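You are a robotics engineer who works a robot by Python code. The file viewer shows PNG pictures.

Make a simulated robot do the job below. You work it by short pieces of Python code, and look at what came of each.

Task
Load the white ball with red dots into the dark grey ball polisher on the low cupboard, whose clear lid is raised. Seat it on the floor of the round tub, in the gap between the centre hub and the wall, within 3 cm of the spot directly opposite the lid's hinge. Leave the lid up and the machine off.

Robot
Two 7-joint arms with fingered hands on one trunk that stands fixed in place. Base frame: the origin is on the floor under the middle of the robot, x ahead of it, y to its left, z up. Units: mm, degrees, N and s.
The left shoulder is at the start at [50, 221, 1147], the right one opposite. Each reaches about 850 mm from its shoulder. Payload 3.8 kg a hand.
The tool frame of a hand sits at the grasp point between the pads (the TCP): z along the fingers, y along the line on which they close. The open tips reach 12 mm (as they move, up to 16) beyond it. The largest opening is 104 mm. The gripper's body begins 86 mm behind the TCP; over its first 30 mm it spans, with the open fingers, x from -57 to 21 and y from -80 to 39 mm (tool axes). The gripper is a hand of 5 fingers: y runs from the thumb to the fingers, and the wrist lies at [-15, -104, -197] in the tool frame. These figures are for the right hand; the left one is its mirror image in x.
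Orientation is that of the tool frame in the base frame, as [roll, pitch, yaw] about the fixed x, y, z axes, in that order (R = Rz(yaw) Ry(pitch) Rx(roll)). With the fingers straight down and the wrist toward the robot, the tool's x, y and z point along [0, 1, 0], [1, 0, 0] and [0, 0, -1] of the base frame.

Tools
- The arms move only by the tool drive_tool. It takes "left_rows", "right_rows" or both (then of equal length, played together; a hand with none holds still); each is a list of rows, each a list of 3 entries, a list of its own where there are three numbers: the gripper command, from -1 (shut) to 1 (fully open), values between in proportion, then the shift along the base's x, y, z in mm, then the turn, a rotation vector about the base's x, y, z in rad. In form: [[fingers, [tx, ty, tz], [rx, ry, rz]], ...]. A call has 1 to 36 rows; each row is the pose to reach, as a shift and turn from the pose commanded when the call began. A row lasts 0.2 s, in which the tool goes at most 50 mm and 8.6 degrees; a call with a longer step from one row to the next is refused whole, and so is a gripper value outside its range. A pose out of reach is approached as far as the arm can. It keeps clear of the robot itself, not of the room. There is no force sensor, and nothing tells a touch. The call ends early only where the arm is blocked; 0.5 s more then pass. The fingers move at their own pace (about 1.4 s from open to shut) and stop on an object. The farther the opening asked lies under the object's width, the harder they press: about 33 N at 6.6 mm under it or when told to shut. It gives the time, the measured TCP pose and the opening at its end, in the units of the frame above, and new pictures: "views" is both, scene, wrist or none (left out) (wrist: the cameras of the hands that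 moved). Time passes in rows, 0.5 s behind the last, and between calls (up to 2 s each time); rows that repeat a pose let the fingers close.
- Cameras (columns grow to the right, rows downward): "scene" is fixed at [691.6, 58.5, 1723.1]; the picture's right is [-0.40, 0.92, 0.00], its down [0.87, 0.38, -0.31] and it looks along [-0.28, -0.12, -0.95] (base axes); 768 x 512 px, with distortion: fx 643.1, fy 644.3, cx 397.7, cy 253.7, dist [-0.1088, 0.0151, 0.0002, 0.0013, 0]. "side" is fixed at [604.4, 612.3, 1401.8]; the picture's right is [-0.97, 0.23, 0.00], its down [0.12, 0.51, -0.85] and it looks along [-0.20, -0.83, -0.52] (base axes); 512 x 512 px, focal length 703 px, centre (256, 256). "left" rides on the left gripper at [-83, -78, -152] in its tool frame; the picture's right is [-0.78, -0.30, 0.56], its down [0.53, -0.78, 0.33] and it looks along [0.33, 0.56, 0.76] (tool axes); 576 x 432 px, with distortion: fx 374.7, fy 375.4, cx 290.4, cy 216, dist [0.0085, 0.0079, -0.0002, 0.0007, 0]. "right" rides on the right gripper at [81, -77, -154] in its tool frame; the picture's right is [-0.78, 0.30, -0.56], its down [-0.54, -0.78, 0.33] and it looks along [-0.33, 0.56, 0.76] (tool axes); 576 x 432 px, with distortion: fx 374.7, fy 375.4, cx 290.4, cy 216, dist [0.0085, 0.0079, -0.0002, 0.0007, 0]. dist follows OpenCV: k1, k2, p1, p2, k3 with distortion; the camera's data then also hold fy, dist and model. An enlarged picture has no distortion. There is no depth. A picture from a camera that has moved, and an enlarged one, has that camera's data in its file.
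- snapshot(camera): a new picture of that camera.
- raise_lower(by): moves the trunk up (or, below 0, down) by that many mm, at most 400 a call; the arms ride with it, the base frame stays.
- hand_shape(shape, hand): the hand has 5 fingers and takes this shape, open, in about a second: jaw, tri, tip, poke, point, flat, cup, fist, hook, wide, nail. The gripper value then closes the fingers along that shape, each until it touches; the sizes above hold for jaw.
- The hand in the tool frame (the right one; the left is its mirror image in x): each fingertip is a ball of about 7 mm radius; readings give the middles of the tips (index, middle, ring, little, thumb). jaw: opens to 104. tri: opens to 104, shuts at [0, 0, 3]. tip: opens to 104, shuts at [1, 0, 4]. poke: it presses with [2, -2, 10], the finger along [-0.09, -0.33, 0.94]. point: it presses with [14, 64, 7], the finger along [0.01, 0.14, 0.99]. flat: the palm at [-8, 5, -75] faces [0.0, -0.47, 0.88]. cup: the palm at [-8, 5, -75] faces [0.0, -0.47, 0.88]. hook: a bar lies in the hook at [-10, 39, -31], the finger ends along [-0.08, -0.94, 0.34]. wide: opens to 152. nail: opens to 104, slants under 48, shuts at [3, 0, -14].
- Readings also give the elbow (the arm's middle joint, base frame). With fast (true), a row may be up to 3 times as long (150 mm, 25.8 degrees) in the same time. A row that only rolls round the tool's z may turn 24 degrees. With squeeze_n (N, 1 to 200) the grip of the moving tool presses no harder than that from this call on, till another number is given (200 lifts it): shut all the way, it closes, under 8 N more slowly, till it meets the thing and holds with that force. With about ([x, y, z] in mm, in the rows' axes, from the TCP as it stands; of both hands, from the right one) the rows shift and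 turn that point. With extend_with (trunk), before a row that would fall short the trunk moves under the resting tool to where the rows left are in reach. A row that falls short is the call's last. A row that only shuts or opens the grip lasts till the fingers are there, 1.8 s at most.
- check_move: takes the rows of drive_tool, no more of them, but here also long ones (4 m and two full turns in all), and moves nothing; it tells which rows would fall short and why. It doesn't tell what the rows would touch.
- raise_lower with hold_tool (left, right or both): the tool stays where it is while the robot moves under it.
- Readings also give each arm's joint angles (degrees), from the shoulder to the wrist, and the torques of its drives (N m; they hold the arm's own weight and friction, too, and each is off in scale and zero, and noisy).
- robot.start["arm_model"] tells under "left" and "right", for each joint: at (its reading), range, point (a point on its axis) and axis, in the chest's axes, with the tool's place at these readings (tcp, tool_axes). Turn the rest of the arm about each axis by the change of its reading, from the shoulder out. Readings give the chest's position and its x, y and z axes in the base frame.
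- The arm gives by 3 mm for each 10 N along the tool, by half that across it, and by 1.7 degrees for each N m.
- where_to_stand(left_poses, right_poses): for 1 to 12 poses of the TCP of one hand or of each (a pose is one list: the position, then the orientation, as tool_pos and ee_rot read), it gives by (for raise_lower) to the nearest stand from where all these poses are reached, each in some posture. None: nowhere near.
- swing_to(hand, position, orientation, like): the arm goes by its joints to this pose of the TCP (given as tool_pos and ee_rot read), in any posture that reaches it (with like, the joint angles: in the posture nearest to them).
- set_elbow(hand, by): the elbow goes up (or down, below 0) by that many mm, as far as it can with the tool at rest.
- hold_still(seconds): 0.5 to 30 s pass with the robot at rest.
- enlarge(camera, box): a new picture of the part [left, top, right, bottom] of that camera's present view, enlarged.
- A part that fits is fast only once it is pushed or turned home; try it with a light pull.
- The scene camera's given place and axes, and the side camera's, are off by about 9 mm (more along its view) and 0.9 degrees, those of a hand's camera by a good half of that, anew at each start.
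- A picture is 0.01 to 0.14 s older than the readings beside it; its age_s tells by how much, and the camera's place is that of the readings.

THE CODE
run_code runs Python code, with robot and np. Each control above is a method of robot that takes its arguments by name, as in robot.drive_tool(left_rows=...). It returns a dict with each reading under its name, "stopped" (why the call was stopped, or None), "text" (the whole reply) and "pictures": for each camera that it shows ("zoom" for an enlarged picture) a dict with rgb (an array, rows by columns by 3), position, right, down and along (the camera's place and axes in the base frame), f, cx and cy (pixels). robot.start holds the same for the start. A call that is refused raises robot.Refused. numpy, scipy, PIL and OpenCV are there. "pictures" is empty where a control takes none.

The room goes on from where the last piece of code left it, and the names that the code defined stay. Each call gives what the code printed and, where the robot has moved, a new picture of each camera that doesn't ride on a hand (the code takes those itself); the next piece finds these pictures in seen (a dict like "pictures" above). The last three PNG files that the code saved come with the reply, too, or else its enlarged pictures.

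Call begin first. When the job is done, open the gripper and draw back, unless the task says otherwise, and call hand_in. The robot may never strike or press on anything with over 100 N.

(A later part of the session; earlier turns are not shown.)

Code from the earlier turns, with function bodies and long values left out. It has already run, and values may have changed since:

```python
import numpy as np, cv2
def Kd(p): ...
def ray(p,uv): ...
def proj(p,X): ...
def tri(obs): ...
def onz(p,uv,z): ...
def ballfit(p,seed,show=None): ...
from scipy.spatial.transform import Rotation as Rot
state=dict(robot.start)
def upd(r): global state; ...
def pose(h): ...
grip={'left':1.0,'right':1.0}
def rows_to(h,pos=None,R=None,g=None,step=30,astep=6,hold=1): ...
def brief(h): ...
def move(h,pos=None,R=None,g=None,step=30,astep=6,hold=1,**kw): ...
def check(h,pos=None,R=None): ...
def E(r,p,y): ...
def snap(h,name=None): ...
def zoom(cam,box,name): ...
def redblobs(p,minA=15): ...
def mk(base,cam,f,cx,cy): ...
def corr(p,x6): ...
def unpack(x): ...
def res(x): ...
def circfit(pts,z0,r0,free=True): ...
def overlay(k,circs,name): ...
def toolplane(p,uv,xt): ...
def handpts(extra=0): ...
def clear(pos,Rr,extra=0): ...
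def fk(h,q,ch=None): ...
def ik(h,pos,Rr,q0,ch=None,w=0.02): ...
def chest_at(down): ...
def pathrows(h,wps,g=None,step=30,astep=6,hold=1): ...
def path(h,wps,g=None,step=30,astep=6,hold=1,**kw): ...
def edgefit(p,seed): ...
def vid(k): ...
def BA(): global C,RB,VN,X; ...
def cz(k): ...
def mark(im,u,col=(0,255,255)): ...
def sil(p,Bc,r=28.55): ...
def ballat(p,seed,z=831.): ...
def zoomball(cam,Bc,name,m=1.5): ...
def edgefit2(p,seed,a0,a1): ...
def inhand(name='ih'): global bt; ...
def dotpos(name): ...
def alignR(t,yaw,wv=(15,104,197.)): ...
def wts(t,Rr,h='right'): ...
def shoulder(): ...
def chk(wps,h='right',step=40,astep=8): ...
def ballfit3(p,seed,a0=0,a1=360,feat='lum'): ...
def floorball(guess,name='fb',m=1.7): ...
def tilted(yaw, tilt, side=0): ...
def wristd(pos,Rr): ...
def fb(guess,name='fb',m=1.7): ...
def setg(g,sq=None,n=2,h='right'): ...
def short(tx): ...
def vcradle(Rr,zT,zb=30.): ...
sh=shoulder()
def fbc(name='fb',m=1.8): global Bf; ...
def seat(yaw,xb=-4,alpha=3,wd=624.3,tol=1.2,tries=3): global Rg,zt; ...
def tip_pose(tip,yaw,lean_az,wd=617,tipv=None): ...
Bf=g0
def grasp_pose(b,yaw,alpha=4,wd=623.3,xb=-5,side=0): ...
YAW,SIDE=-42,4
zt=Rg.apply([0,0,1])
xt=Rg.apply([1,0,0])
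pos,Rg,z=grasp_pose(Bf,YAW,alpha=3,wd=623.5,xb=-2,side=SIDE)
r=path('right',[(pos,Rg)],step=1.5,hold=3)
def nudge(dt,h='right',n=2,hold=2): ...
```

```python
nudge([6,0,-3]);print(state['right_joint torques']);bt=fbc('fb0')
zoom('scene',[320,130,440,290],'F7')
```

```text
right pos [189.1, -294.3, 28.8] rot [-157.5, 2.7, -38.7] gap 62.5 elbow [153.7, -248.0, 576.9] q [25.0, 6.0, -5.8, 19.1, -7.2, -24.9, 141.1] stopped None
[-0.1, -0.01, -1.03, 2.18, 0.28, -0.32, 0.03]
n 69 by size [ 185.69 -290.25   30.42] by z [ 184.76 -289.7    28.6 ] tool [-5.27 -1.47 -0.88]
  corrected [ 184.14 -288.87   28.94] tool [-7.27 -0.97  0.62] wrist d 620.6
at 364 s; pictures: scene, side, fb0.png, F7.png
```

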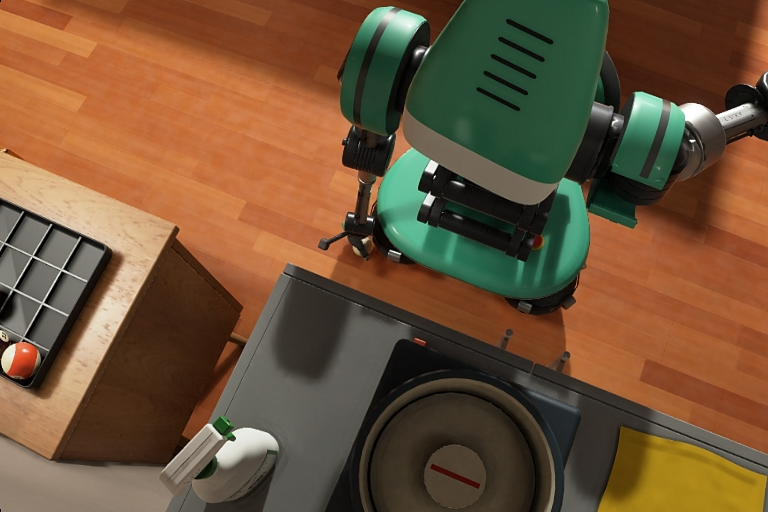

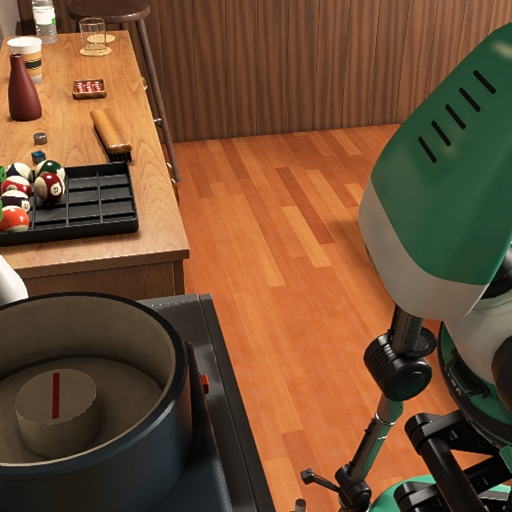

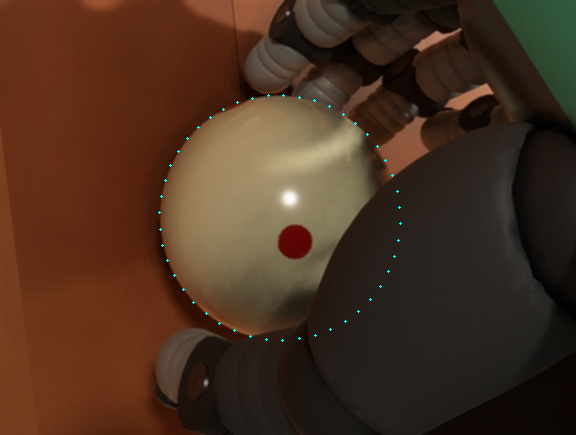

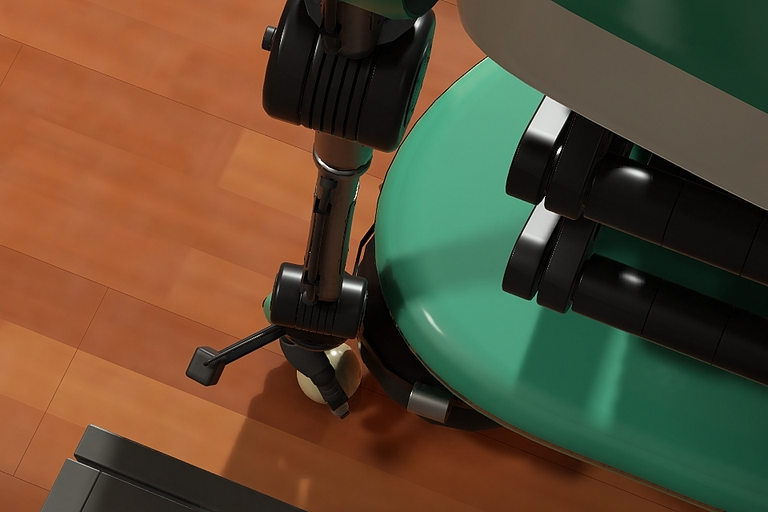

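```python
setg(0.075,1.5);setg(0.01,1.5)
bt=fbc('fb0')
tgt=np.array([199,-295.5,28.6])
pos,Rg,z=grasp_pose(tgt,-48,alpha=2,wd=621.5,xb=bt[0]);print(pos,z,chk([(pos,Rg)],step=2))
path('right',[(pos,Rg)],step=1.5,astep=1,hold=2);print(state['right_fingertips'],state['right_joint torques'])
Bf=tgt.copy();bt=fbc('fb1')
setg(0.2,1.5,n=3);bt=fbc('fb2')
```

```text
g 0.075 asked 55.9 gap 56.1 [[6.2, 34.8, 3.7], [-11.0, 35.9, 3.8], [-27.1, 36.2, -0.3], [-42.8, 36.9, -12.4], [-0.3, -36.0, 3.2]] dt 1.3
g 0.01 asked 52.5 gap 53.6 [[5.4, 33.5, 3.9], [-11.0, 35.2, 4.5], [-27.7, 28.9, 0.2], [-43.0, 30.1, -11.9], [0.2, -34.0, 2.7]] dt 1.1
n 63 by size [ 185.8  -289.39   30.12] by z [ 185.04 -288.93   28.6 ] tool [-5.61 -2.22 -0.22]
  corrected [ 184.26 -288.01   28.64] tool [-7.61 -1.72  1.28] wrist d 620.6
[ 204.48 -300.8    28.38] -0.5278159056252889 (9, 'every row is in reach')
right pos [203.9, -299.9, 29.5] rot [-155.3, -1.9, -45.7] gap 52.5 elbow [148.0, -249.5, 578.8] q [24.4, 5.8, -4.1, 19.8, -11.4, -21.5, 151.2] stopped None
[[6.2, 32.4, 4.2], [-11.0, 34.3, 4.5], [-27.7, 28.9, 0.2], [-42.6, 29.8, -11.8], [-0.2, -35.3, 3.1]] [0.27, 0.48, -0.67, 1.45, 0.37, -0.34, -0.05]
n 59 by size [ 200.87 -295.73   30.94] by z [ 200.03 -294.99   28.6 ] tool [-5.05 -1.35 -1.15]
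  corrected [ 199.63 -294.22   29.3 ] tool [-7.05 -0.85  0.35] wrist d 620.3
g 0.2 asked 62.4 gap 62.8 [[6.0, 37.9, 4.0], [-10.9, 37.8, 4.2], [-27.9, 37.1, 0.2], [-43.4, 41.0, -12.4], [-0.2, -40.5, 2.8]] dt 1.6
n 68 by size [ 200.64 -296.09   30.46] by z [ 199.97 -295.51   28.6 ] tool [-4.9  -0.87 -0.94]
  corrected [ 199.4  -294.58   28.82] tool [-6.9  -0.37  0.56] wrist d 620.3
at 371 s; pictures: scene, side, fb0.png, fb1.png, fb2.png
```

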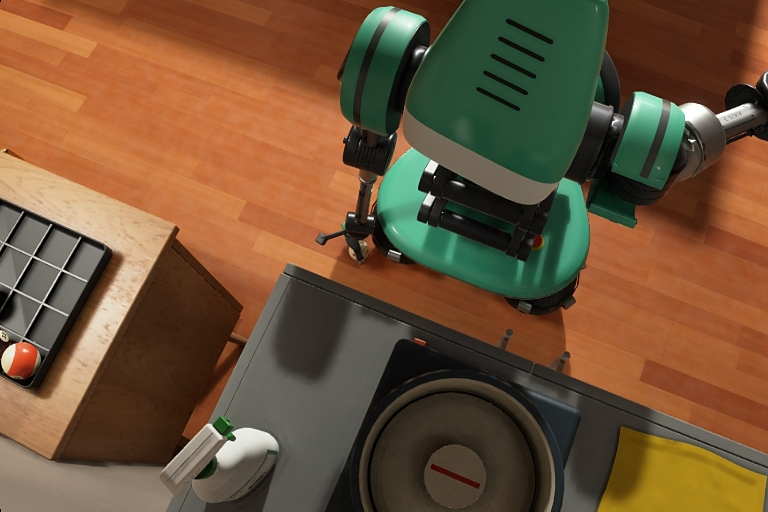

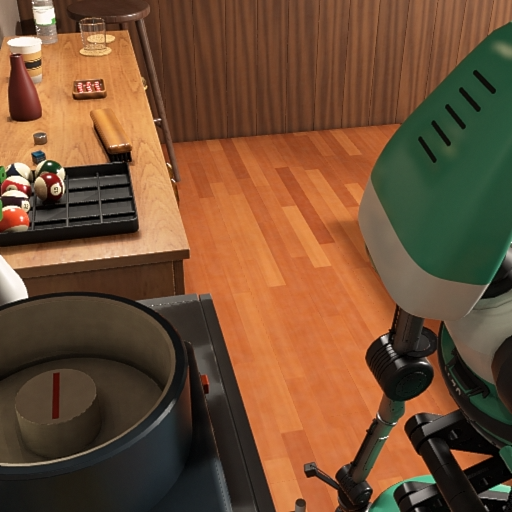

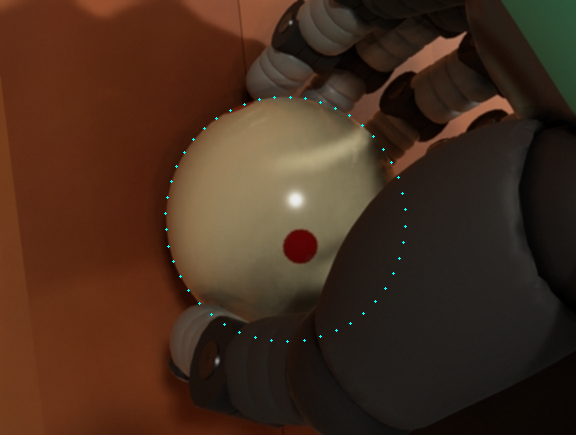

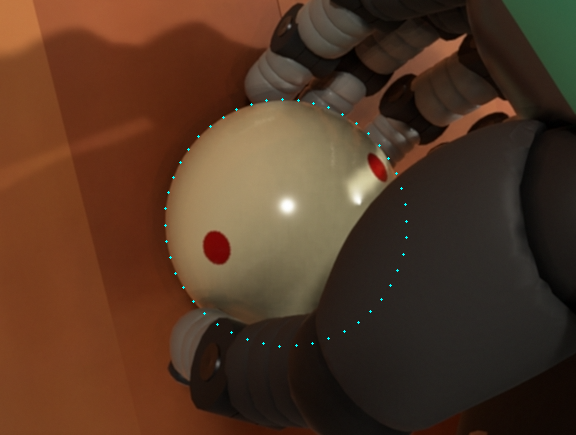

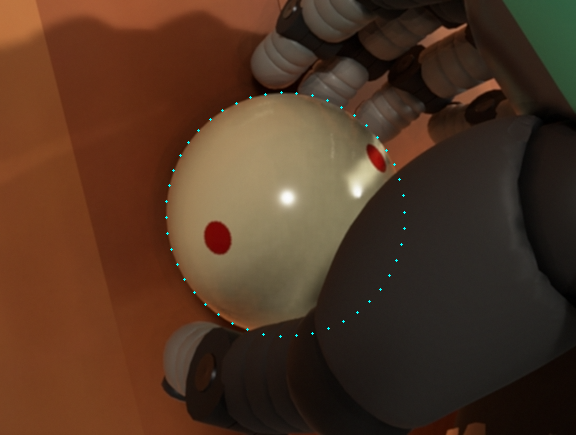

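```python
nudge([-5,0,2.2],n=3);print(state['right_joint torques']);bt=fbc('fb0')
```

```text
right pos [203.2, -297.0, 28.9] rot [-155.2, -1.2, -45.2] gap 62.8 elbow [168.9, -248.8, 579.1] q [27.6, 5.4, -3.2, 13.9, -11.4, -19.0, 149.6] stopped None
[-1.47, -3.68, -0.77, 0.12, 0.73, -0.22, 0.11]
n 72 by size [ 200.68 -295.45   30.74] by z [ 199.89 -294.77   28.6 ] tool [-2.84 -0.17 -2.01]
  corrected [ 199.42 -293.93   29.13] tool [-4.84  0.33 -0.51] wrist d 620.8
at 372 s; pictures: scene, side, fb0.png
```

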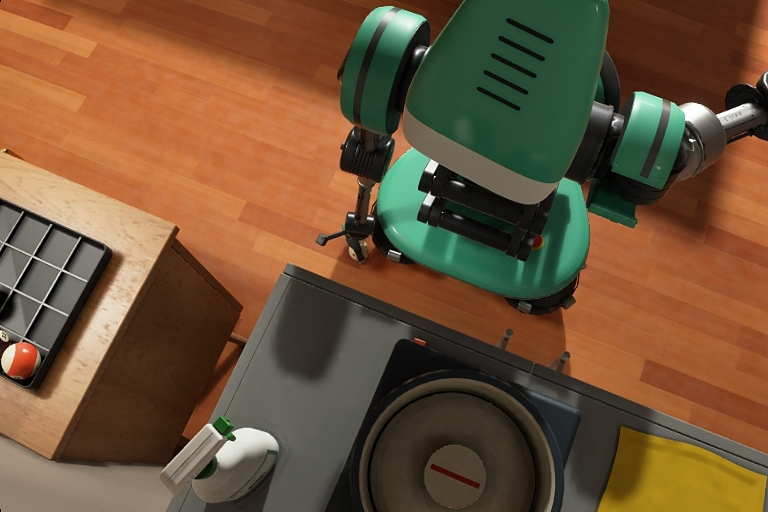

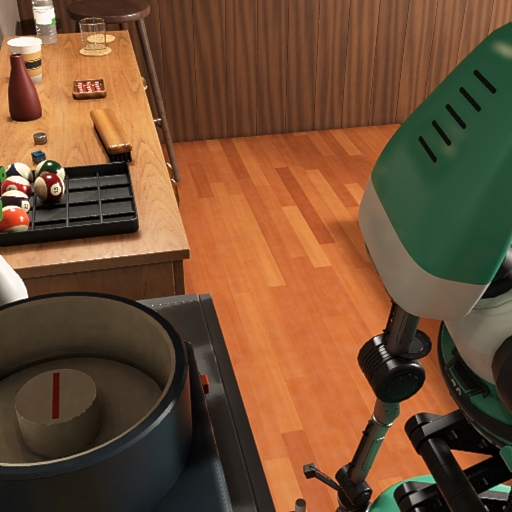

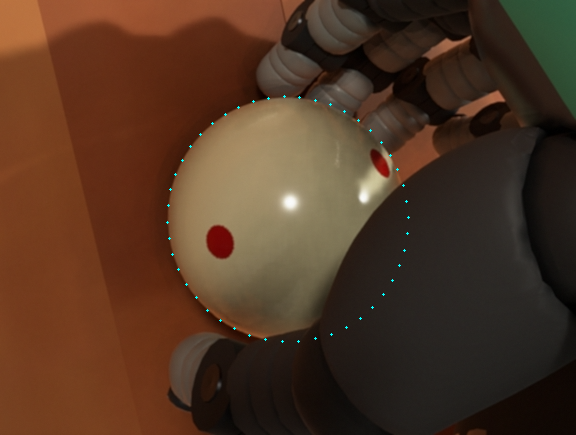

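```python
nudge([4,0,-3]);print(state['right_joint torques'])
YAW=-31
pos,Rg,z=grasp_pose(Bf,YAW,alpha=2,wd=620,xb=-3.5);print(chk([(pos,Rg)],step=2,astep=2))
path('right',[(pos,Rg)],step=2,astep=2,hold=2);print(state['right_joint torques']);bt=fbc('fb0')
pos,Rg,z=grasp_pose(Bf,YAW,alpha=2,wd=623.3,xb=-1.5);print(z,chk([(pos,Rg)],step=2,astep=2))
path('right',[(pos,Rg)],step=1.5,astep=2,hold=3);print(state['right_joint torques']);bt=fbc('fb1')
```

```text
right pos [204.4, -299.3, 30.1] rot [-155.2, -2.0, -45.6] gap 62.8 elbow [152.1, -246.7, 577.0] q [24.3, 5.6, -3.2, 20.1, -11.7, -21.6, 150.5] stopped None
[-0.69, -0.24, -1.03, 1.97, 0.28, -0.25, 0.0]
(9, 'every row is in reach')
right pos [202.7, -295.5, 27.9] rot [-157.1, -1.6, -31.0] gap 62.8 elbow [151.2, -246.7, 576.8] q [24.9, 5.9, -8.0, 18.6, -19.9, -20.8, 148.7] stopped None
[-0.17, 1.72, -0.61, 1.83, 0.17, -0.36, -0.04]
n 74 by size [ 202.   -294.23   30.75] by z [ 201.06 -293.83   28.6 ] tool [-1.17 -1.8  -2.37]
  corrected [ 200.39 -293.12   29.12] tool [-3.17 -1.3  -0.87] wrist d 621.7
-3.4862503296152454 (2, "right hand would fall short: row 2 (row 2: the arm would meet the robot's body; short by 3.0 mm and 2.0 degrees; no clear posture reaches the last pose from here; with extend_with the robot looks for a place from which the rows are in reach)")
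right pos [202.9, -295.6, 27.7] rot [-157.1, -1.6, -30.6] gap 62.8 elbow [151.3, -246.0, 576.5] q [25.2, 5.8, -8.2, 17.9, -20.4, -20.5, 148.8] stopped None
[-0.12, 1.36, -0.65, 1.67, 0.15, -0.33, -0.06]
n 75 by size [ 201.22 -293.5    30.57] by z [ 200.36 -293.14   28.6 ] tool [-2.43 -2.02 -2.33]
  corrected [ 199.6  -292.4    28.94] tool [-4.43 -1.52 -0.83] wrist d 621.9
at 376 s; pictures: scene, side, fb0.png, fb1.png
```

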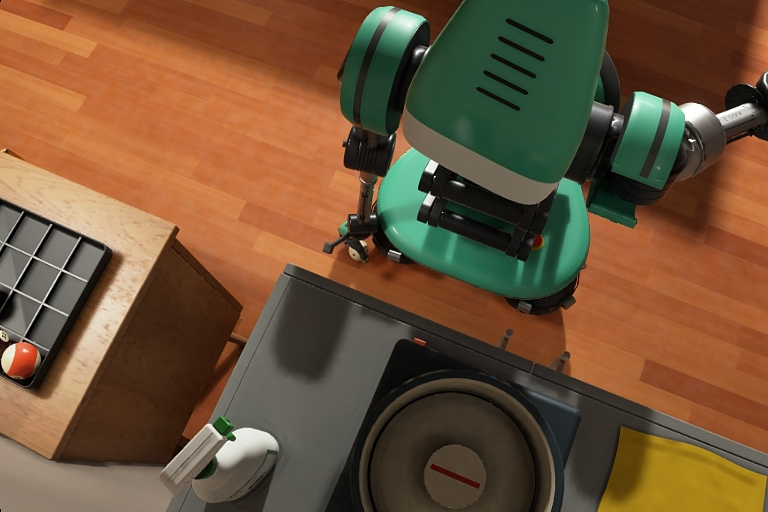

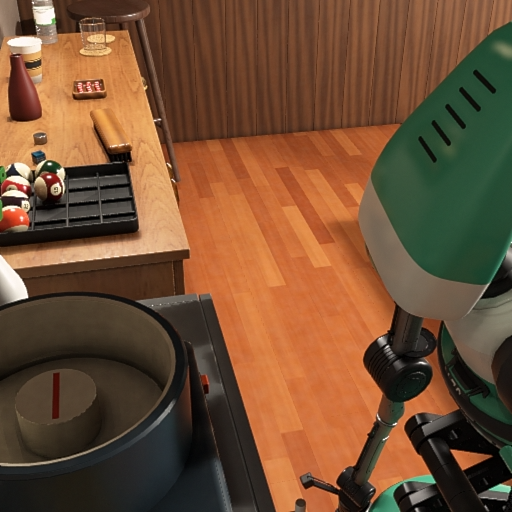

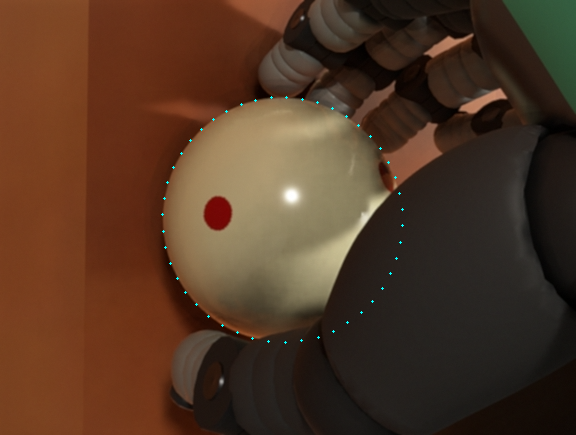

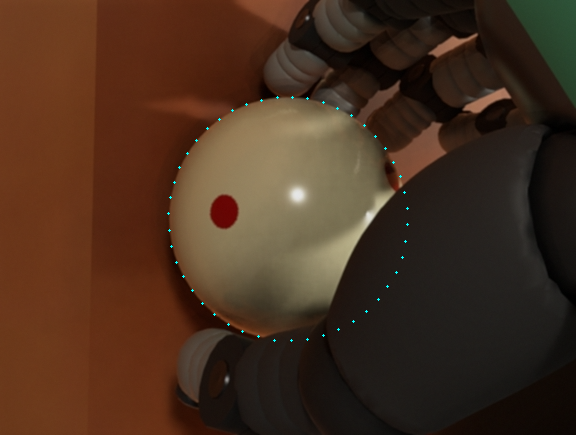

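```python
setg(0.075,1.5);setg(0.01,1.5)
tgt=np.array([204.5,-299,28.6])
pos,Rg,z=grasp_pose(tgt,-36,alpha=2,wd=621.5,xb=-6);print(pos,z,chk([(pos,Rg)],step=2))
path('right',[(pos,Rg)],step=1.5,astep=1,hold=2)
Bf=tgt.copy();bt=fbc('fb0')
setg(0.2,1.5,n=3);bt=fbc('fb1')
pos,Rg,z=grasp_pose(Bf,-36,alpha=2,wd=623.3,xb=-1.3);n,tx=chk([(pos,Rg)],step=2,astep=2);print(z,tx)
if 'every' in tx:
    path('right',[(pos,Rg)],step=1.5,astep=2,hold=3);print(state['right_joint torques']);bt=fbc('fb2')
```

```text
g 0.075 asked 55.9 gap 56.1 [[6.3, 35.1, 5.3], [-10.7, 34.5, 3.1], [-28.2, 36.2, -0.1], [-41.4, 36.8, -11.8], [-0.4, -36.0, 2.8]] dt 1.2
g 0.01 asked 52.5 gap 53.8 [[5.5, 33.8, 4.2], [-10.7, 34.5, 3.1], [-28.0, 29.4, 0.5], [-42.4, 30.7, -12.3], [0.5, -33.9, 3.3]] dt 0.9
[ 209.42 -302.41   29.06] 0.27020050395867656 (5, 'every row is in reach')
right pos [209.7, -304.2, 30.5] rot [-156.9, -1.8, -33.6] gap 52.7 elbow [154.6, -248.7, 576.6] q [25.0, 6.3, -6.5, 19.4, -16.8, -21.4, 146.7] stopped None
n 59 by size [ 206.47 -300.02   32.49] by z [ 204.8  -299.19   28.6 ] tool [-4.94 -2.4  -1.31]
  corrected [ 204.92 -298.83   30.85] tool [-6.94 -1.9   0.19] wrist d 620.3
g 0.2 asked 62.4 gap 63.8 [[5.5, 38.4, 4.3], [-10.4, 37.8, 4.0], [-27.3, 38.9, 0.0], [-41.9, 41.4, -11.4], [-0.5, -38.8, 2.7]] dt 1.4
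n 69 by size [ 206.17 -300.15   32.95] by z [ 204.29 -299.22   28.6 ] tool [-4.99 -2.47 -1.68]
  corrected [ 204.62 -298.96   31.32] tool [-6.99 -1.97 -0.18] wrist d 620.2
-5.072397496376993 every row is in reach
right pos [205.0, -294.5, 29.2] rot [-156.5, -2.1, -33.7] gap 63.9 elbow [171.4, -241.3, 579.1] q [28.5, 4.5, -1.1, 11.8, -26.8, -17.2, 151.1] stopped None
[0.69, 2.04, -0.72, 1.28, 0.2, -0.35, -0.09]
n 80 by size [ 206.27 -297.72   30.58] by z [ 205.46 -297.36   28.6 ] tool [ 2.89  1.3  -1.95]
  corrected [ 204.73 -296.52   28.93] tool [ 0.89  1.8  -0.45] wrist d 620.7
at 383 s; pictures: scene, side, fb0.png, fb1.png, fb2.png
```

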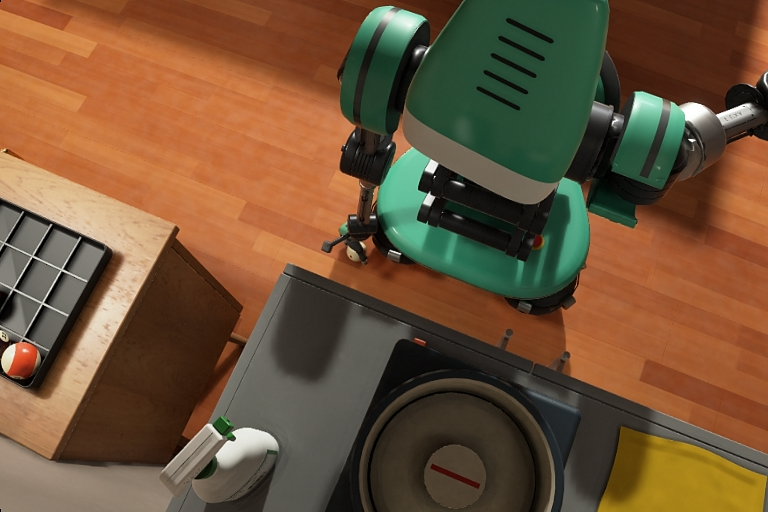

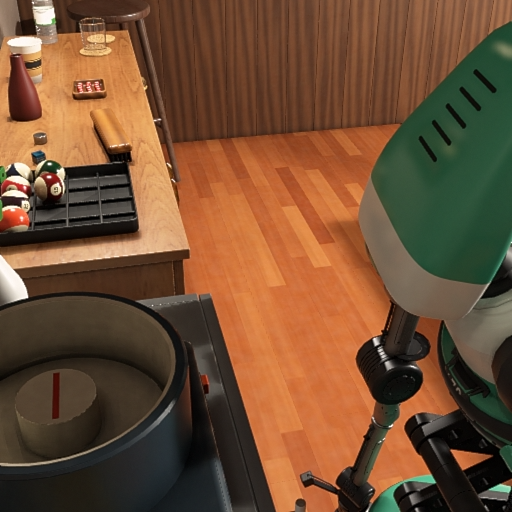

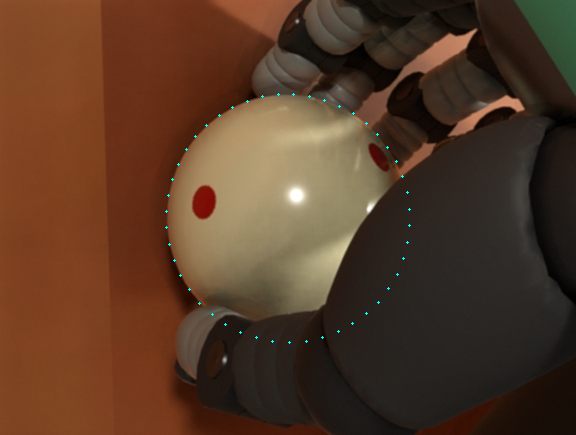

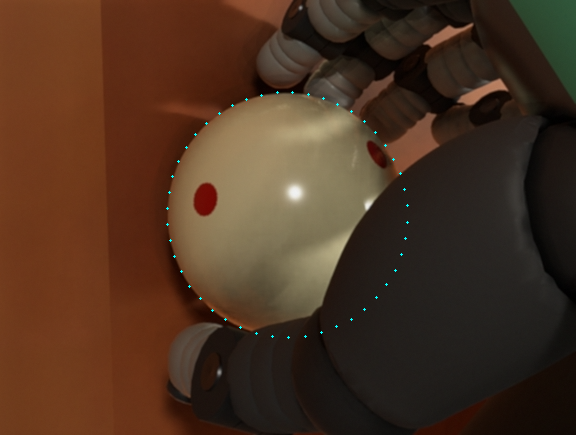

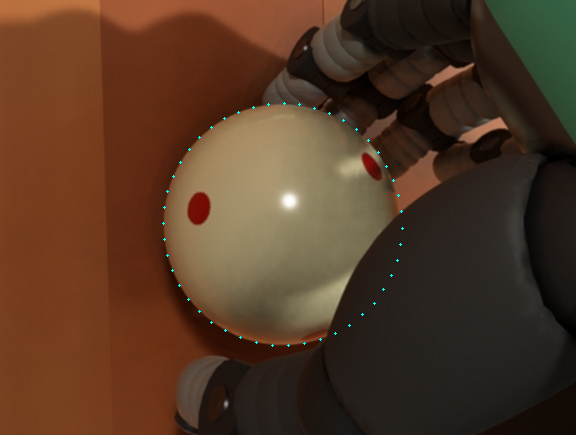

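```python
nudge([2.2,1.2,0.3]);bt=fbc('fb0')
setg(0.075,1.5);bt=fbc('fb1')
```

```text
right pos [205.0, -294.6, 29.2] rot [-156.5, -2.1, -33.8] gap 63.9 elbow [171.4, -241.3, 579.1] q [28.5, 4.6, -1.1, 11.8, -26.8, -17.2, 151.1] stopped None
['right hand out of reach, approached as far as the arm can: row 1 (row 1: the arm is stretched; short by 3.0 mm and 0.0 degrees)']
n 80 by size [ 206.16 -297.73   30.44] by z [ 205.41 -297.4    28.6 ] tool [ 2.75  1.34 -1.82]
  corrected [ 204.62 -296.53   28.79] tool [ 0.75  1.84 -0.32] wrist d 620.7
g 0.075 asked 55.9 gap 56.7 [[5.6, 34.3, 4.9], [-11.5, 34.4, 4.2], [-28.0, 35.2, 0.0], [-41.5, 37.4, -11.1], [-0.6, -37.2, 2.8]] dt 1.9
n 67 by size [ 207.27 -293.97   30.26] by z [ 206.61 -293.64   28.6 ] tool [ 1.57 -2.04 -0.21]
  corrected [ 205.74 -292.77   28.61] tool [-0.43 -1.54  1.29] wrist d 620.7
at 385 s; pictures: scene, side, fb0.png, fb1.png
```

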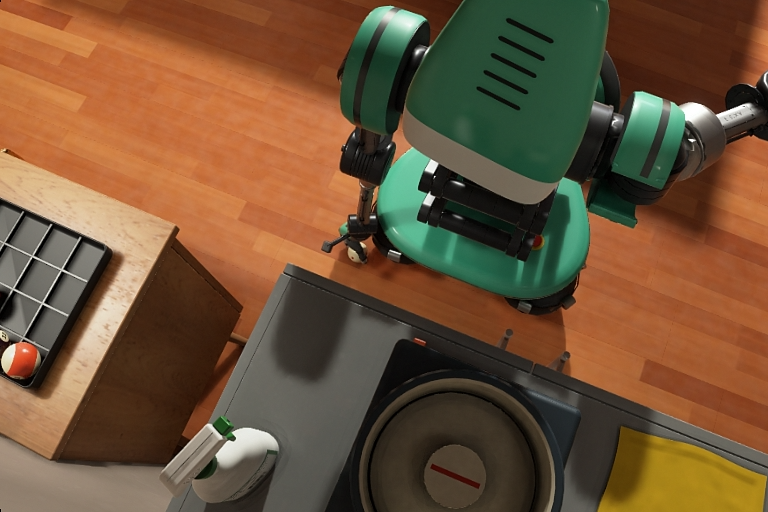

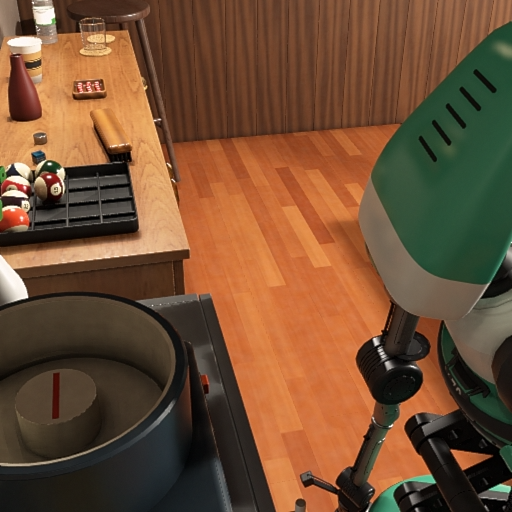

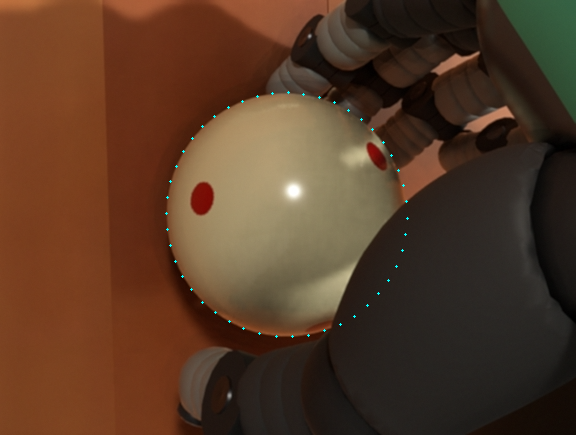

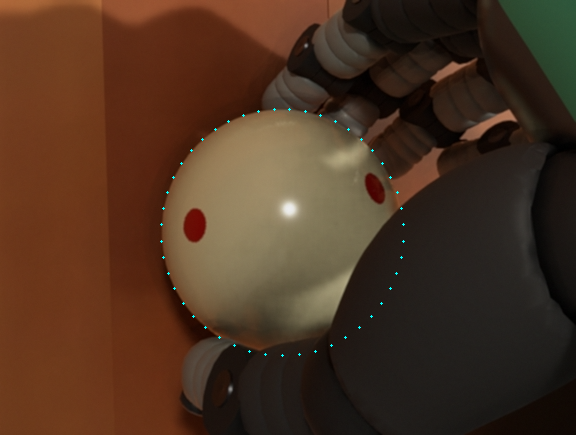

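```python
print(state['chest position'],state['chest axes'],state['trunk travel left (down, up)'],shoulder())
p_,R_,pts=fk('right',state['right_joint angles']);print(p_,np.linalg.norm(pts[5]-pts[1]))
```

```text
[118.2, -1.6, 888.4] [[0.8586, -0.0001, -0.5127], [0.0, 1.0, -0.0001], [0.5127, 0.0001, 0.8586]] [0.0, 456.0] [ 152.39 -222.7   868.24]
[ 204.52 -298.03   26.96] 622.7299994353008
at 385 s; pictures: none, as the robot has not moved
```

```python
def st(): print('   gap',state['right_finger_gap'],state['right_fingertips'])
setg(-0.005,1.5);upd(robot.hold_still(seconds=1));st();bt=fbc('fb0')
if -5<bt[0]<1:
    setg(-0.005,3,n=3);upd(robot.hold_still(seconds=1.5));st();bt=fbc('fb1')
```

```text
g -0.005 asked 51.7 gap 52.4 [[6.2, 32.8, 3.7], [-11.1, 32.8, 4.0], [-28.4, 27.1, -0.3], [-43.1, 28.5, -11.2], [-0.4, -34.9, 3.3]] dt 1.1
   gap 51.9 [[6.2, 32.8, 3.7], [-11.1, 32.8, 4.0], [-28.4, 27.1, -0.3], [-43.1, 28.5, -11.2], [-0.7, -35.6, 3.1]]
n 64 by size [ 206.3  -293.73   29.99] by z [ 205.74 -293.44   28.6 ] tool [ 0.63 -1.64 -0.13]
  corrected [ 204.76 -292.53   28.35] tool [-1.37 -1.14  1.37] wrist d 620.7
g -0.005 asked 51.7 gap 51.9 [[6.2, 32.8, 3.7], [-11.1, 32.8, 4.0], [-28.4, 27.1, -0.3], [-43.1, 28.5, -11.2], [-0.7, -35.6, 3.1]] dt 0.6
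   gap 51.9 [[6.2, 32.8, 3.7], [-11.1, 32.8, 4.0], [-28.4, 27.1, -0.3], [-43.1, 28.5, -11.2], [-0.7, -35.6, 3.1]]
n 58 by size [ 206.36 -293.73   30.11] by z [ 205.75 -293.43   28.6 ] tool [ 0.69 -1.71 -0.23]
  corrected [ 204.82 -292.54   28.47] tool [-1.31 -1.21  1.27] wrist d 620.7
at 390 s; pictures: scene, side, fb0.png, fb1.png
```

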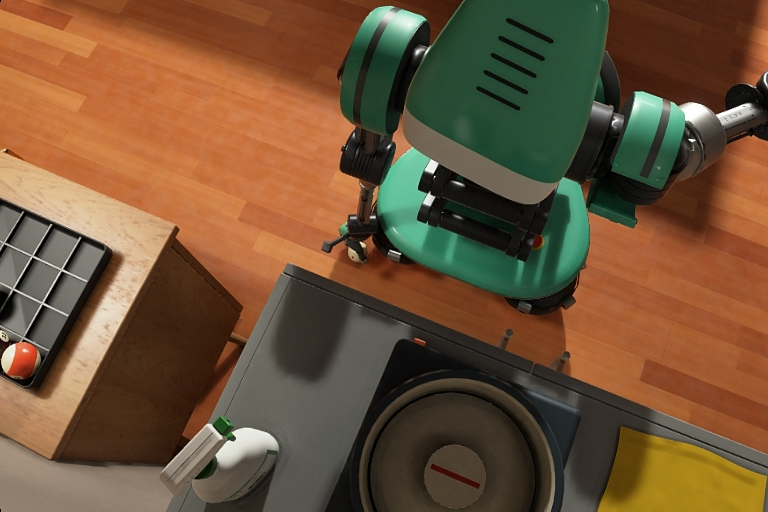

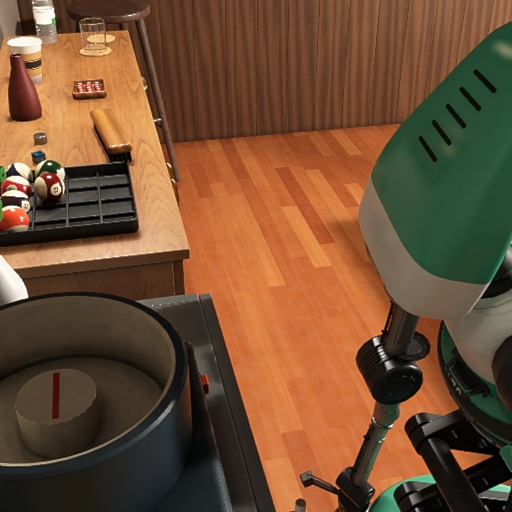

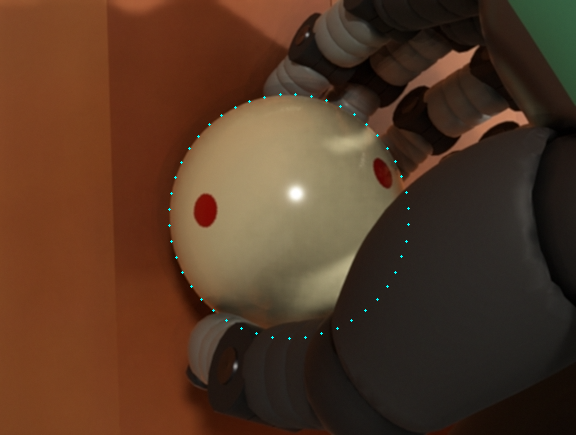

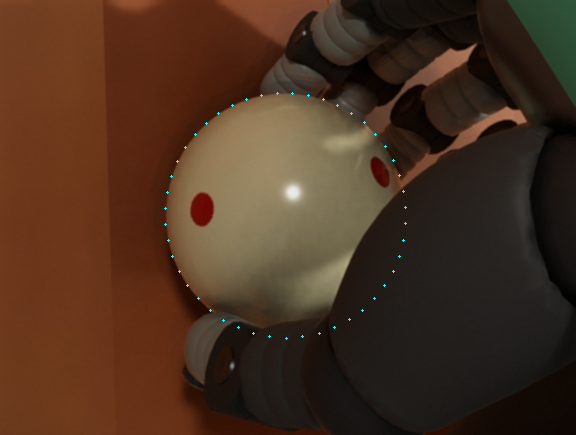

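```python
setg(-0.07,3,n=3);upd(robot.hold_still(seconds=1.5));st();bt=fbc('fb0')
```

```text
g -0.07 asked 48.4 gap 50.6 [[6.1, 31.8, 4.5], [-11.1, 32.8, 4.0], [-28.4, 27.1, -0.3], [-43.1, 28.5, -11.2], [-0.7, -35.6, 3.1]] dt 0.8
   gap 50.6 [[6.1, 31.8, 4.5], [-11.1, 32.8, 4.0], [-28.4, 27.1, -0.3], [-43.1, 28.5, -11.2], [-0.7, -35.6, 3.1]]
n 58 by size [ 204.56 -292.54   29.94] by z [ 204.01 -292.26   28.6 ] tool [-1.42 -1.59 -0.17]
  corrected [ 203.03 -291.35   28.29] tool [-3.42 -1.09  1.33] wrist d 620.7
at 392 s; pictures: scene, side, fb0.png
```

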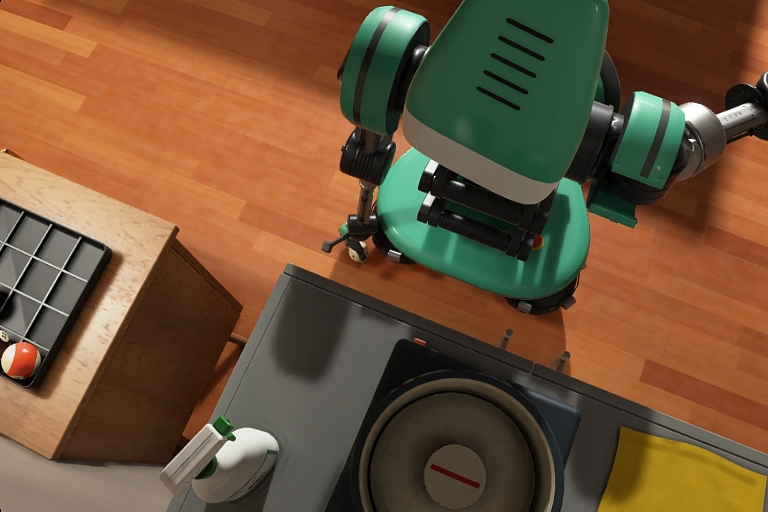

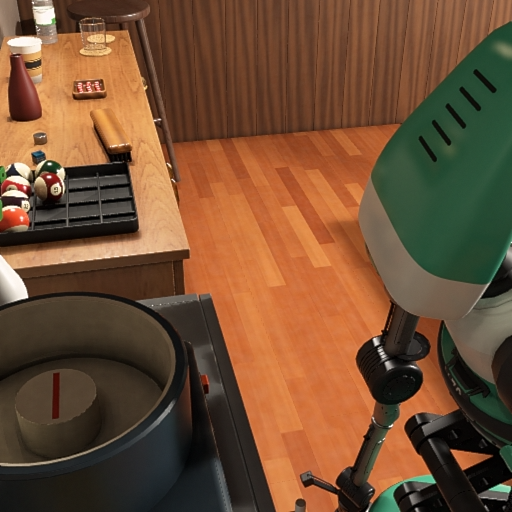

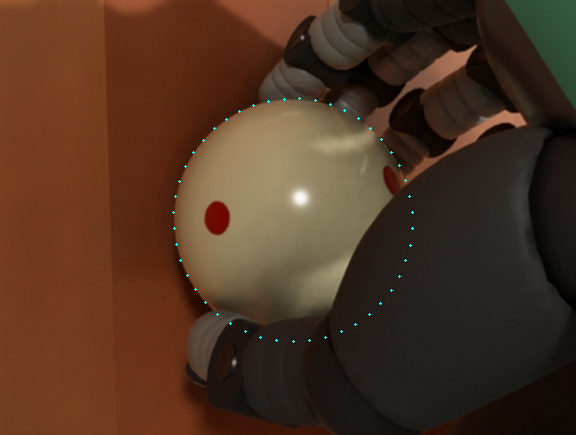

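```python
tp,tR=pose('right');d=(tp-sh)/np.linalg.norm(tp-sh)
rows=[[grip['right'],(-d*s).tolist(),[0,0,0]] for s in (1,2,3,4,4)]
r=upd(robot.drive_tool(right_rows=rows));brief('right');st()
bt=fbc('fb0')
```

```text
right pos [204.5, -295.5, 33.9] rot [-156.2, -2.2, -33.6] gap 49.9 elbow [132.4, -243.2, 576.3] q [21.0, 4.9, -1.1, 25.8, -19.2, -22.9, 143.7] stopped None
   gap 49.9 [[6.2, 30.9, 4.0], [-11.1, 32.8, 4.0], [-28.4, 27.1, -0.3], [-43.1, 28.5, -11.2], [-0.7, -35.6, 3.1]]
n 67 by size [ 201.1  -289.25   29.59] by z [ 200.69 -289.02   28.6 ] tool [-6.46 -1.4   5.06]
  corrected [ 199.56 -288.05   27.94] tool [-8.46 -0.9   6.56] wrist d 615.8
at 393 s; pictures: scene, side, fb0.png
```

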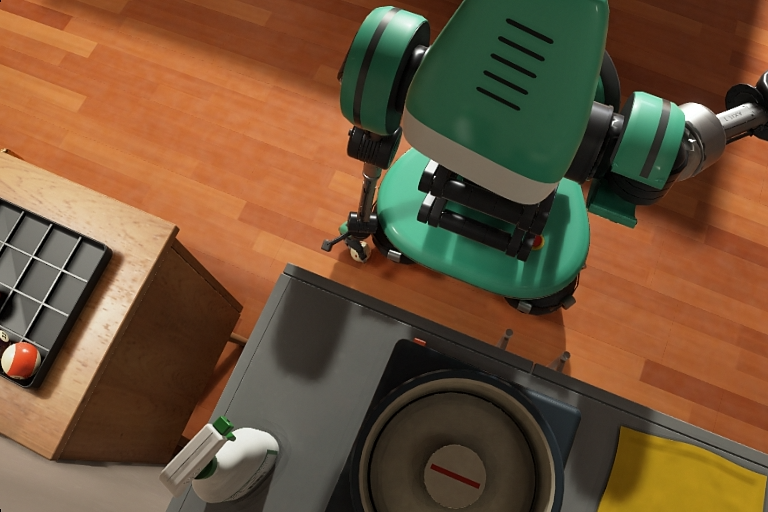

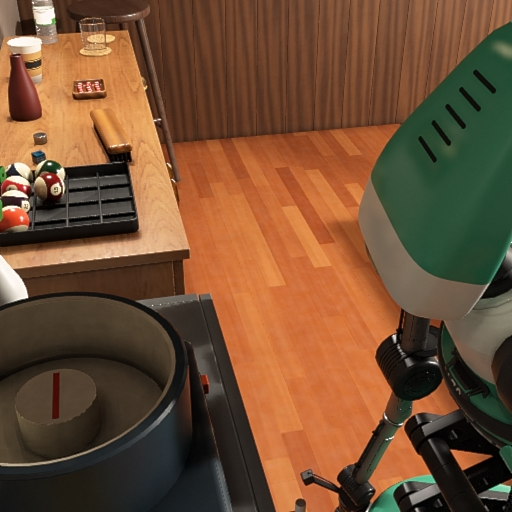

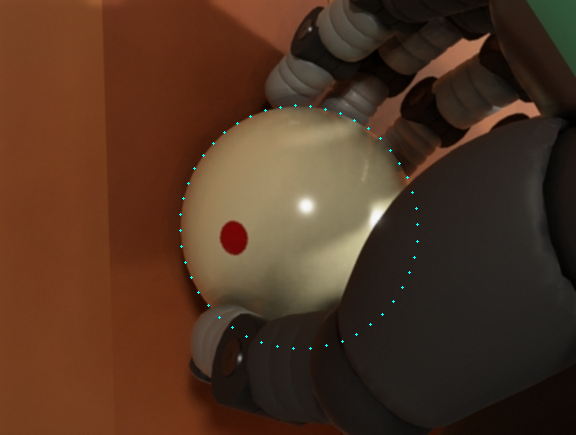

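```python
setg(0.2,1.5,n=3);bt=fbc('fb0')
pos,Rg,z=grasp_pose(Bf,-38,alpha=2,wd=619.5,xb=-6.5);n,tx=chk([(pos,Rg)],step=2,astep=2);print(pos,tx)
if 'every' in tx: path('right',[(pos,Rg)],step=2,astep=2,hold=2)
print(state['right_joint torques'])
setg(0.075,1.5);setg(0.01,1.5);bt=fbc('fb1')
if -10<bt[0]<-3:
    tgt=np.array([236,-303,28.6])
    pos,Rg,z=grasp_pose(tgt,-45,alpha=3,wd=620.5,xb=-6.5);print(pos,z,chk([(pos,Rg)],step=2))
    path('right',[(pos,Rg)],step=2,astep=1,hold=2)
    setg(0.5,1.5,n=3);Bf=tgt.copy();bt=fbc('fb2')
```

```text
g 0.2 asked 62.4 gap 64.3 [[5.7, 38.5, 4.2], [-10.8, 38.5, 4.6], [-27.2, 38.9, -0.4], [-41.8, 41.9, -11.7], [0.2, -39.8, 1.6]] dt 1.6
n 70 by size [ 200.99 -289.84   29.75] by z [ 200.52 -289.58   28.6 ] tool [-6.36 -0.98  4.37]
  corrected [ 199.46 -288.64   28.1 ] tool [-8.36 -0.48  5.87] wrist d 616.0
[ 204.28 -293.01   29.89] every row is in reach
right pos [204.1, -293.1, 28.8] rot [-156.0, -1.4, -36.1] gap 64.3 elbow [154.7, -243.7, 577.9] q [24.9, 4.5, -0.5, 18.9, -19.5, -20.8, 145.6] stopped None
[0.16, 1.26, -0.64, 1.79, 0.26, -0.4, -0.1]
g 0.075 asked 55.9 gap 57.0 [[5.8, 34.7, 4.3], [-11.1, 35.2, 3.2], [-28.1, 35.5, 0.4], [-42.6, 37.3, -11.8], [-0.7, -36.2, 3.2]] dt 1.3
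g 0.01 asked 52.5 gap 53.9 [[6.6, 33.6, 4.4], [-10.4, 34.6, 3.7], [-28.8, 32.7, 0.2], [-42.0, 34.9, -12.3], [0.0, -34.7, 3.1]] dt 0.9
n 65 by size [ 200.77 -288.46   30.34] by z [ 200.03 -288.03   28.6 ] tool [-5.36 -2.45 -0.74]
  corrected [ 199.27 -287.18   28.72] tool [-7.36 -1.95  0.76] wrist d 620.6
[ 239.24 -308.62   33.44] 4.8312943288390215 (20, 'every row is in reach')
right pos [238.3, -308.5, 32.0] rot [-155.4, -3.9, -42.0] gap 52.0 elbow [171.2, -246.1, 578.8] q [28.7, 5.3, 0.5, 16.8, -18.5, -21.1, 149.6] stopped None
g 0.5 asked 78.0 gap 81.0 [[6.4, 46.2, 4.7], [-11.1, 46.1, 4.0], [-28.4, 46.6, 1.0], [-42.3, 47.7, -13.6], [0.2, -46.8, 4.4]] dt 1.6
n 90 by size [ 236.71 -300.95   30.84] by z [ 235.94 -300.32   28.6 ] tool [-6.16 -3.82  2.57]
  corrected [ 235.42 -299.56   29.14] tool [-8.16 -3.32  4.07] wrist d 621.8
at 404 s; pictures: scene, side, fb0.png, fb1.png, fb2.png
```

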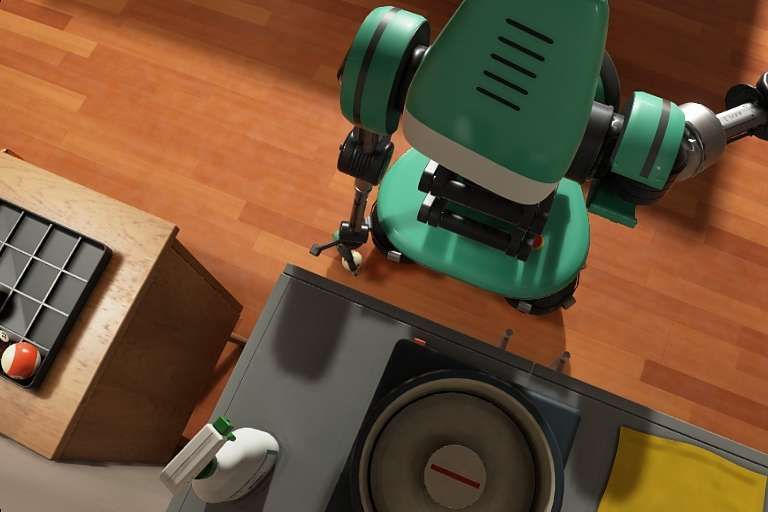

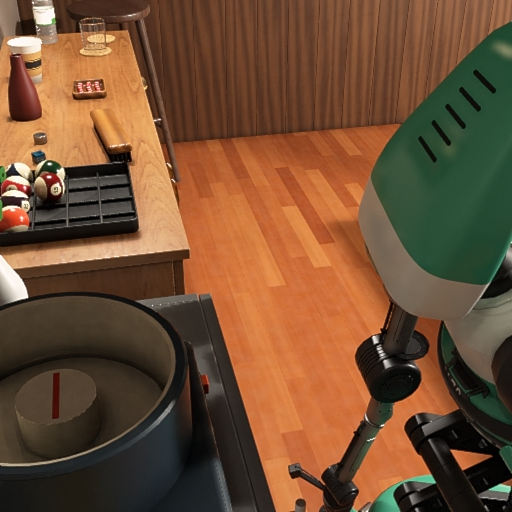

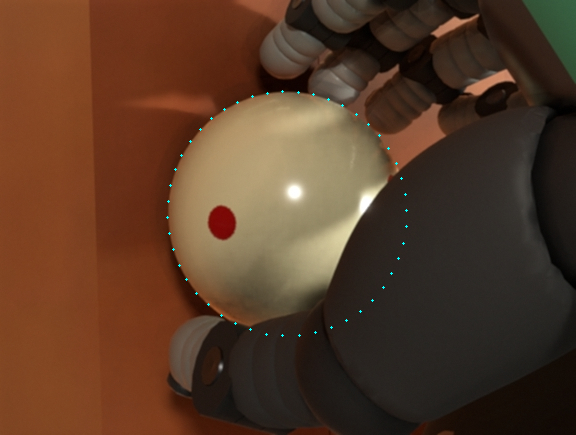

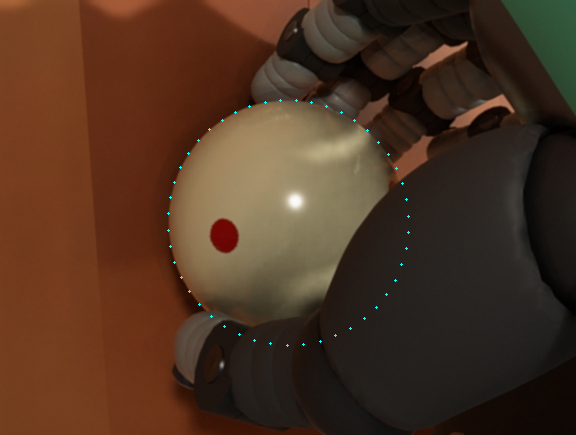

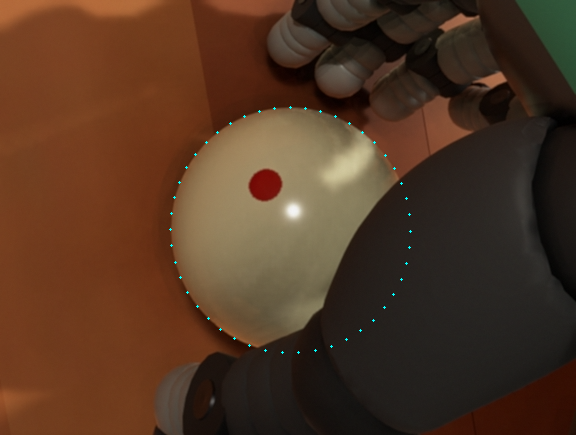

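```python
tp,tR=pose('right');zt=tR.apply([0,0,1])
path('right',[(tp-zt*25,tR),(tp-zt*70+[15,-10,0],tR),([290,-340,200],tilted(0,35))],step=15,astep=7,hold=0)
for h in ('right','left'):
    upd(robot.hand_shape(shape='cup',hand=h));grip[h]=1.0
    setg(0.1,200,h=h)
snap('left','a.png');snap('right','b.png')
```

```text
right pos [289.3, -338.9, 202.4] rot [-145.2, -0.4, -0.1] gap 81.0 elbow [35.8, -376.9, 651.1] q [-4.0, 33.5, -7.0, 88.9, 26.5, -50.6, 98.8] stopped None
g 0.1 asked 57.2 gap 35.4 [[18.2, 85.7, -14.8], [-8.9, 96.1, -7.4], [-35.8, 87.1, -13.8], [-60.8, 66.4, -27.5], [53.9, 39.9, -35.2]] dt 1.4
g 0.1 asked 57.2 gap 31.6 [[-16.7, 86.0, -15.0], [8.7, 93.9, -8.0], [35.5, 84.7, -12.0], [60.8, 65.5, -27.7], [-52.2, 41.2, -35.6]] dt 1.5
view left 9
view right 24
at 412 s; pictures: scene, side, a.png, b.png
```

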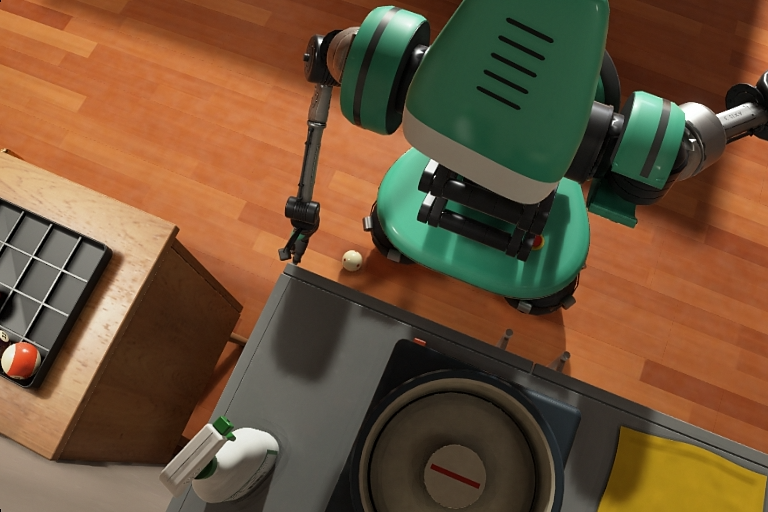

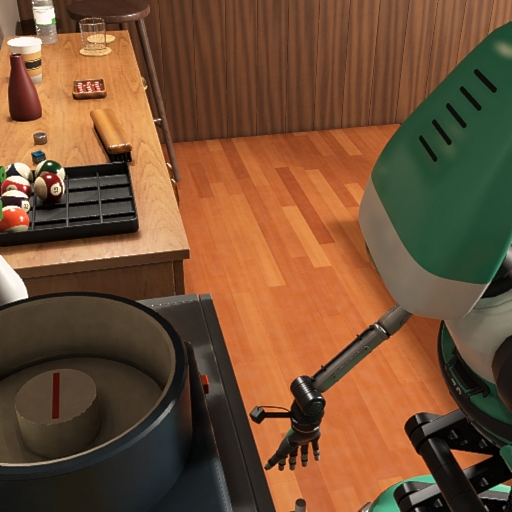

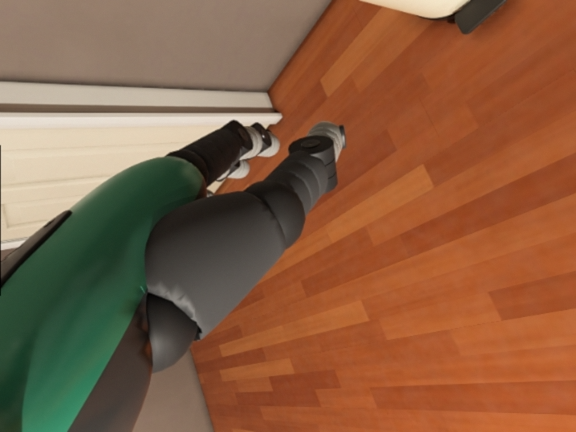

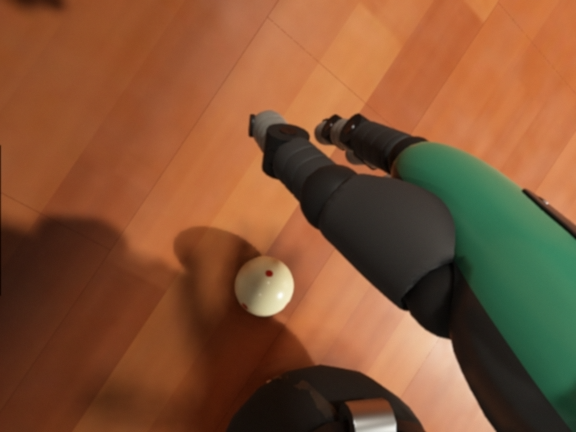

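```python
MB=np.diag([1,-1,1.]);MT=np.diag([-1,1,1.])
def mir(pos,Rr): return np.array(pos)*[1,-1,1],Rot.from_matrix(MB@Rr.as_matrix()@MT)
pl,Rl=mir([150,-540,300],alignR([150,-540,300],60))
q,e=ik('left',pl,Rl,np.array([-30,30,15,100,0,-42,45.]));print(q,e)
try:
    r=upd(robot.swing_to(hand='left',position=pl.tolist(),orientation=Rl.as_euler('xyz',degrees=True).tolist(),like=q.tolist()));brief('left')
except robot.Refused as ex: print('refused',ex)
```

```text
[-29.24  16.91  24.55 104.09 -12.02 -43.92  45.06] 0.00353563792132113
left pos [149.6, 540.4, 300.0] rot [-170.8, -27.2, 131.1] gap 33.7 elbow [-74.5, 310.1, 706.0] q [-28.3, 15.0, 25.4, 103.8, -12.5, -43.4, 43.2] stopped None
at 418 s; pictures: scene, side
```

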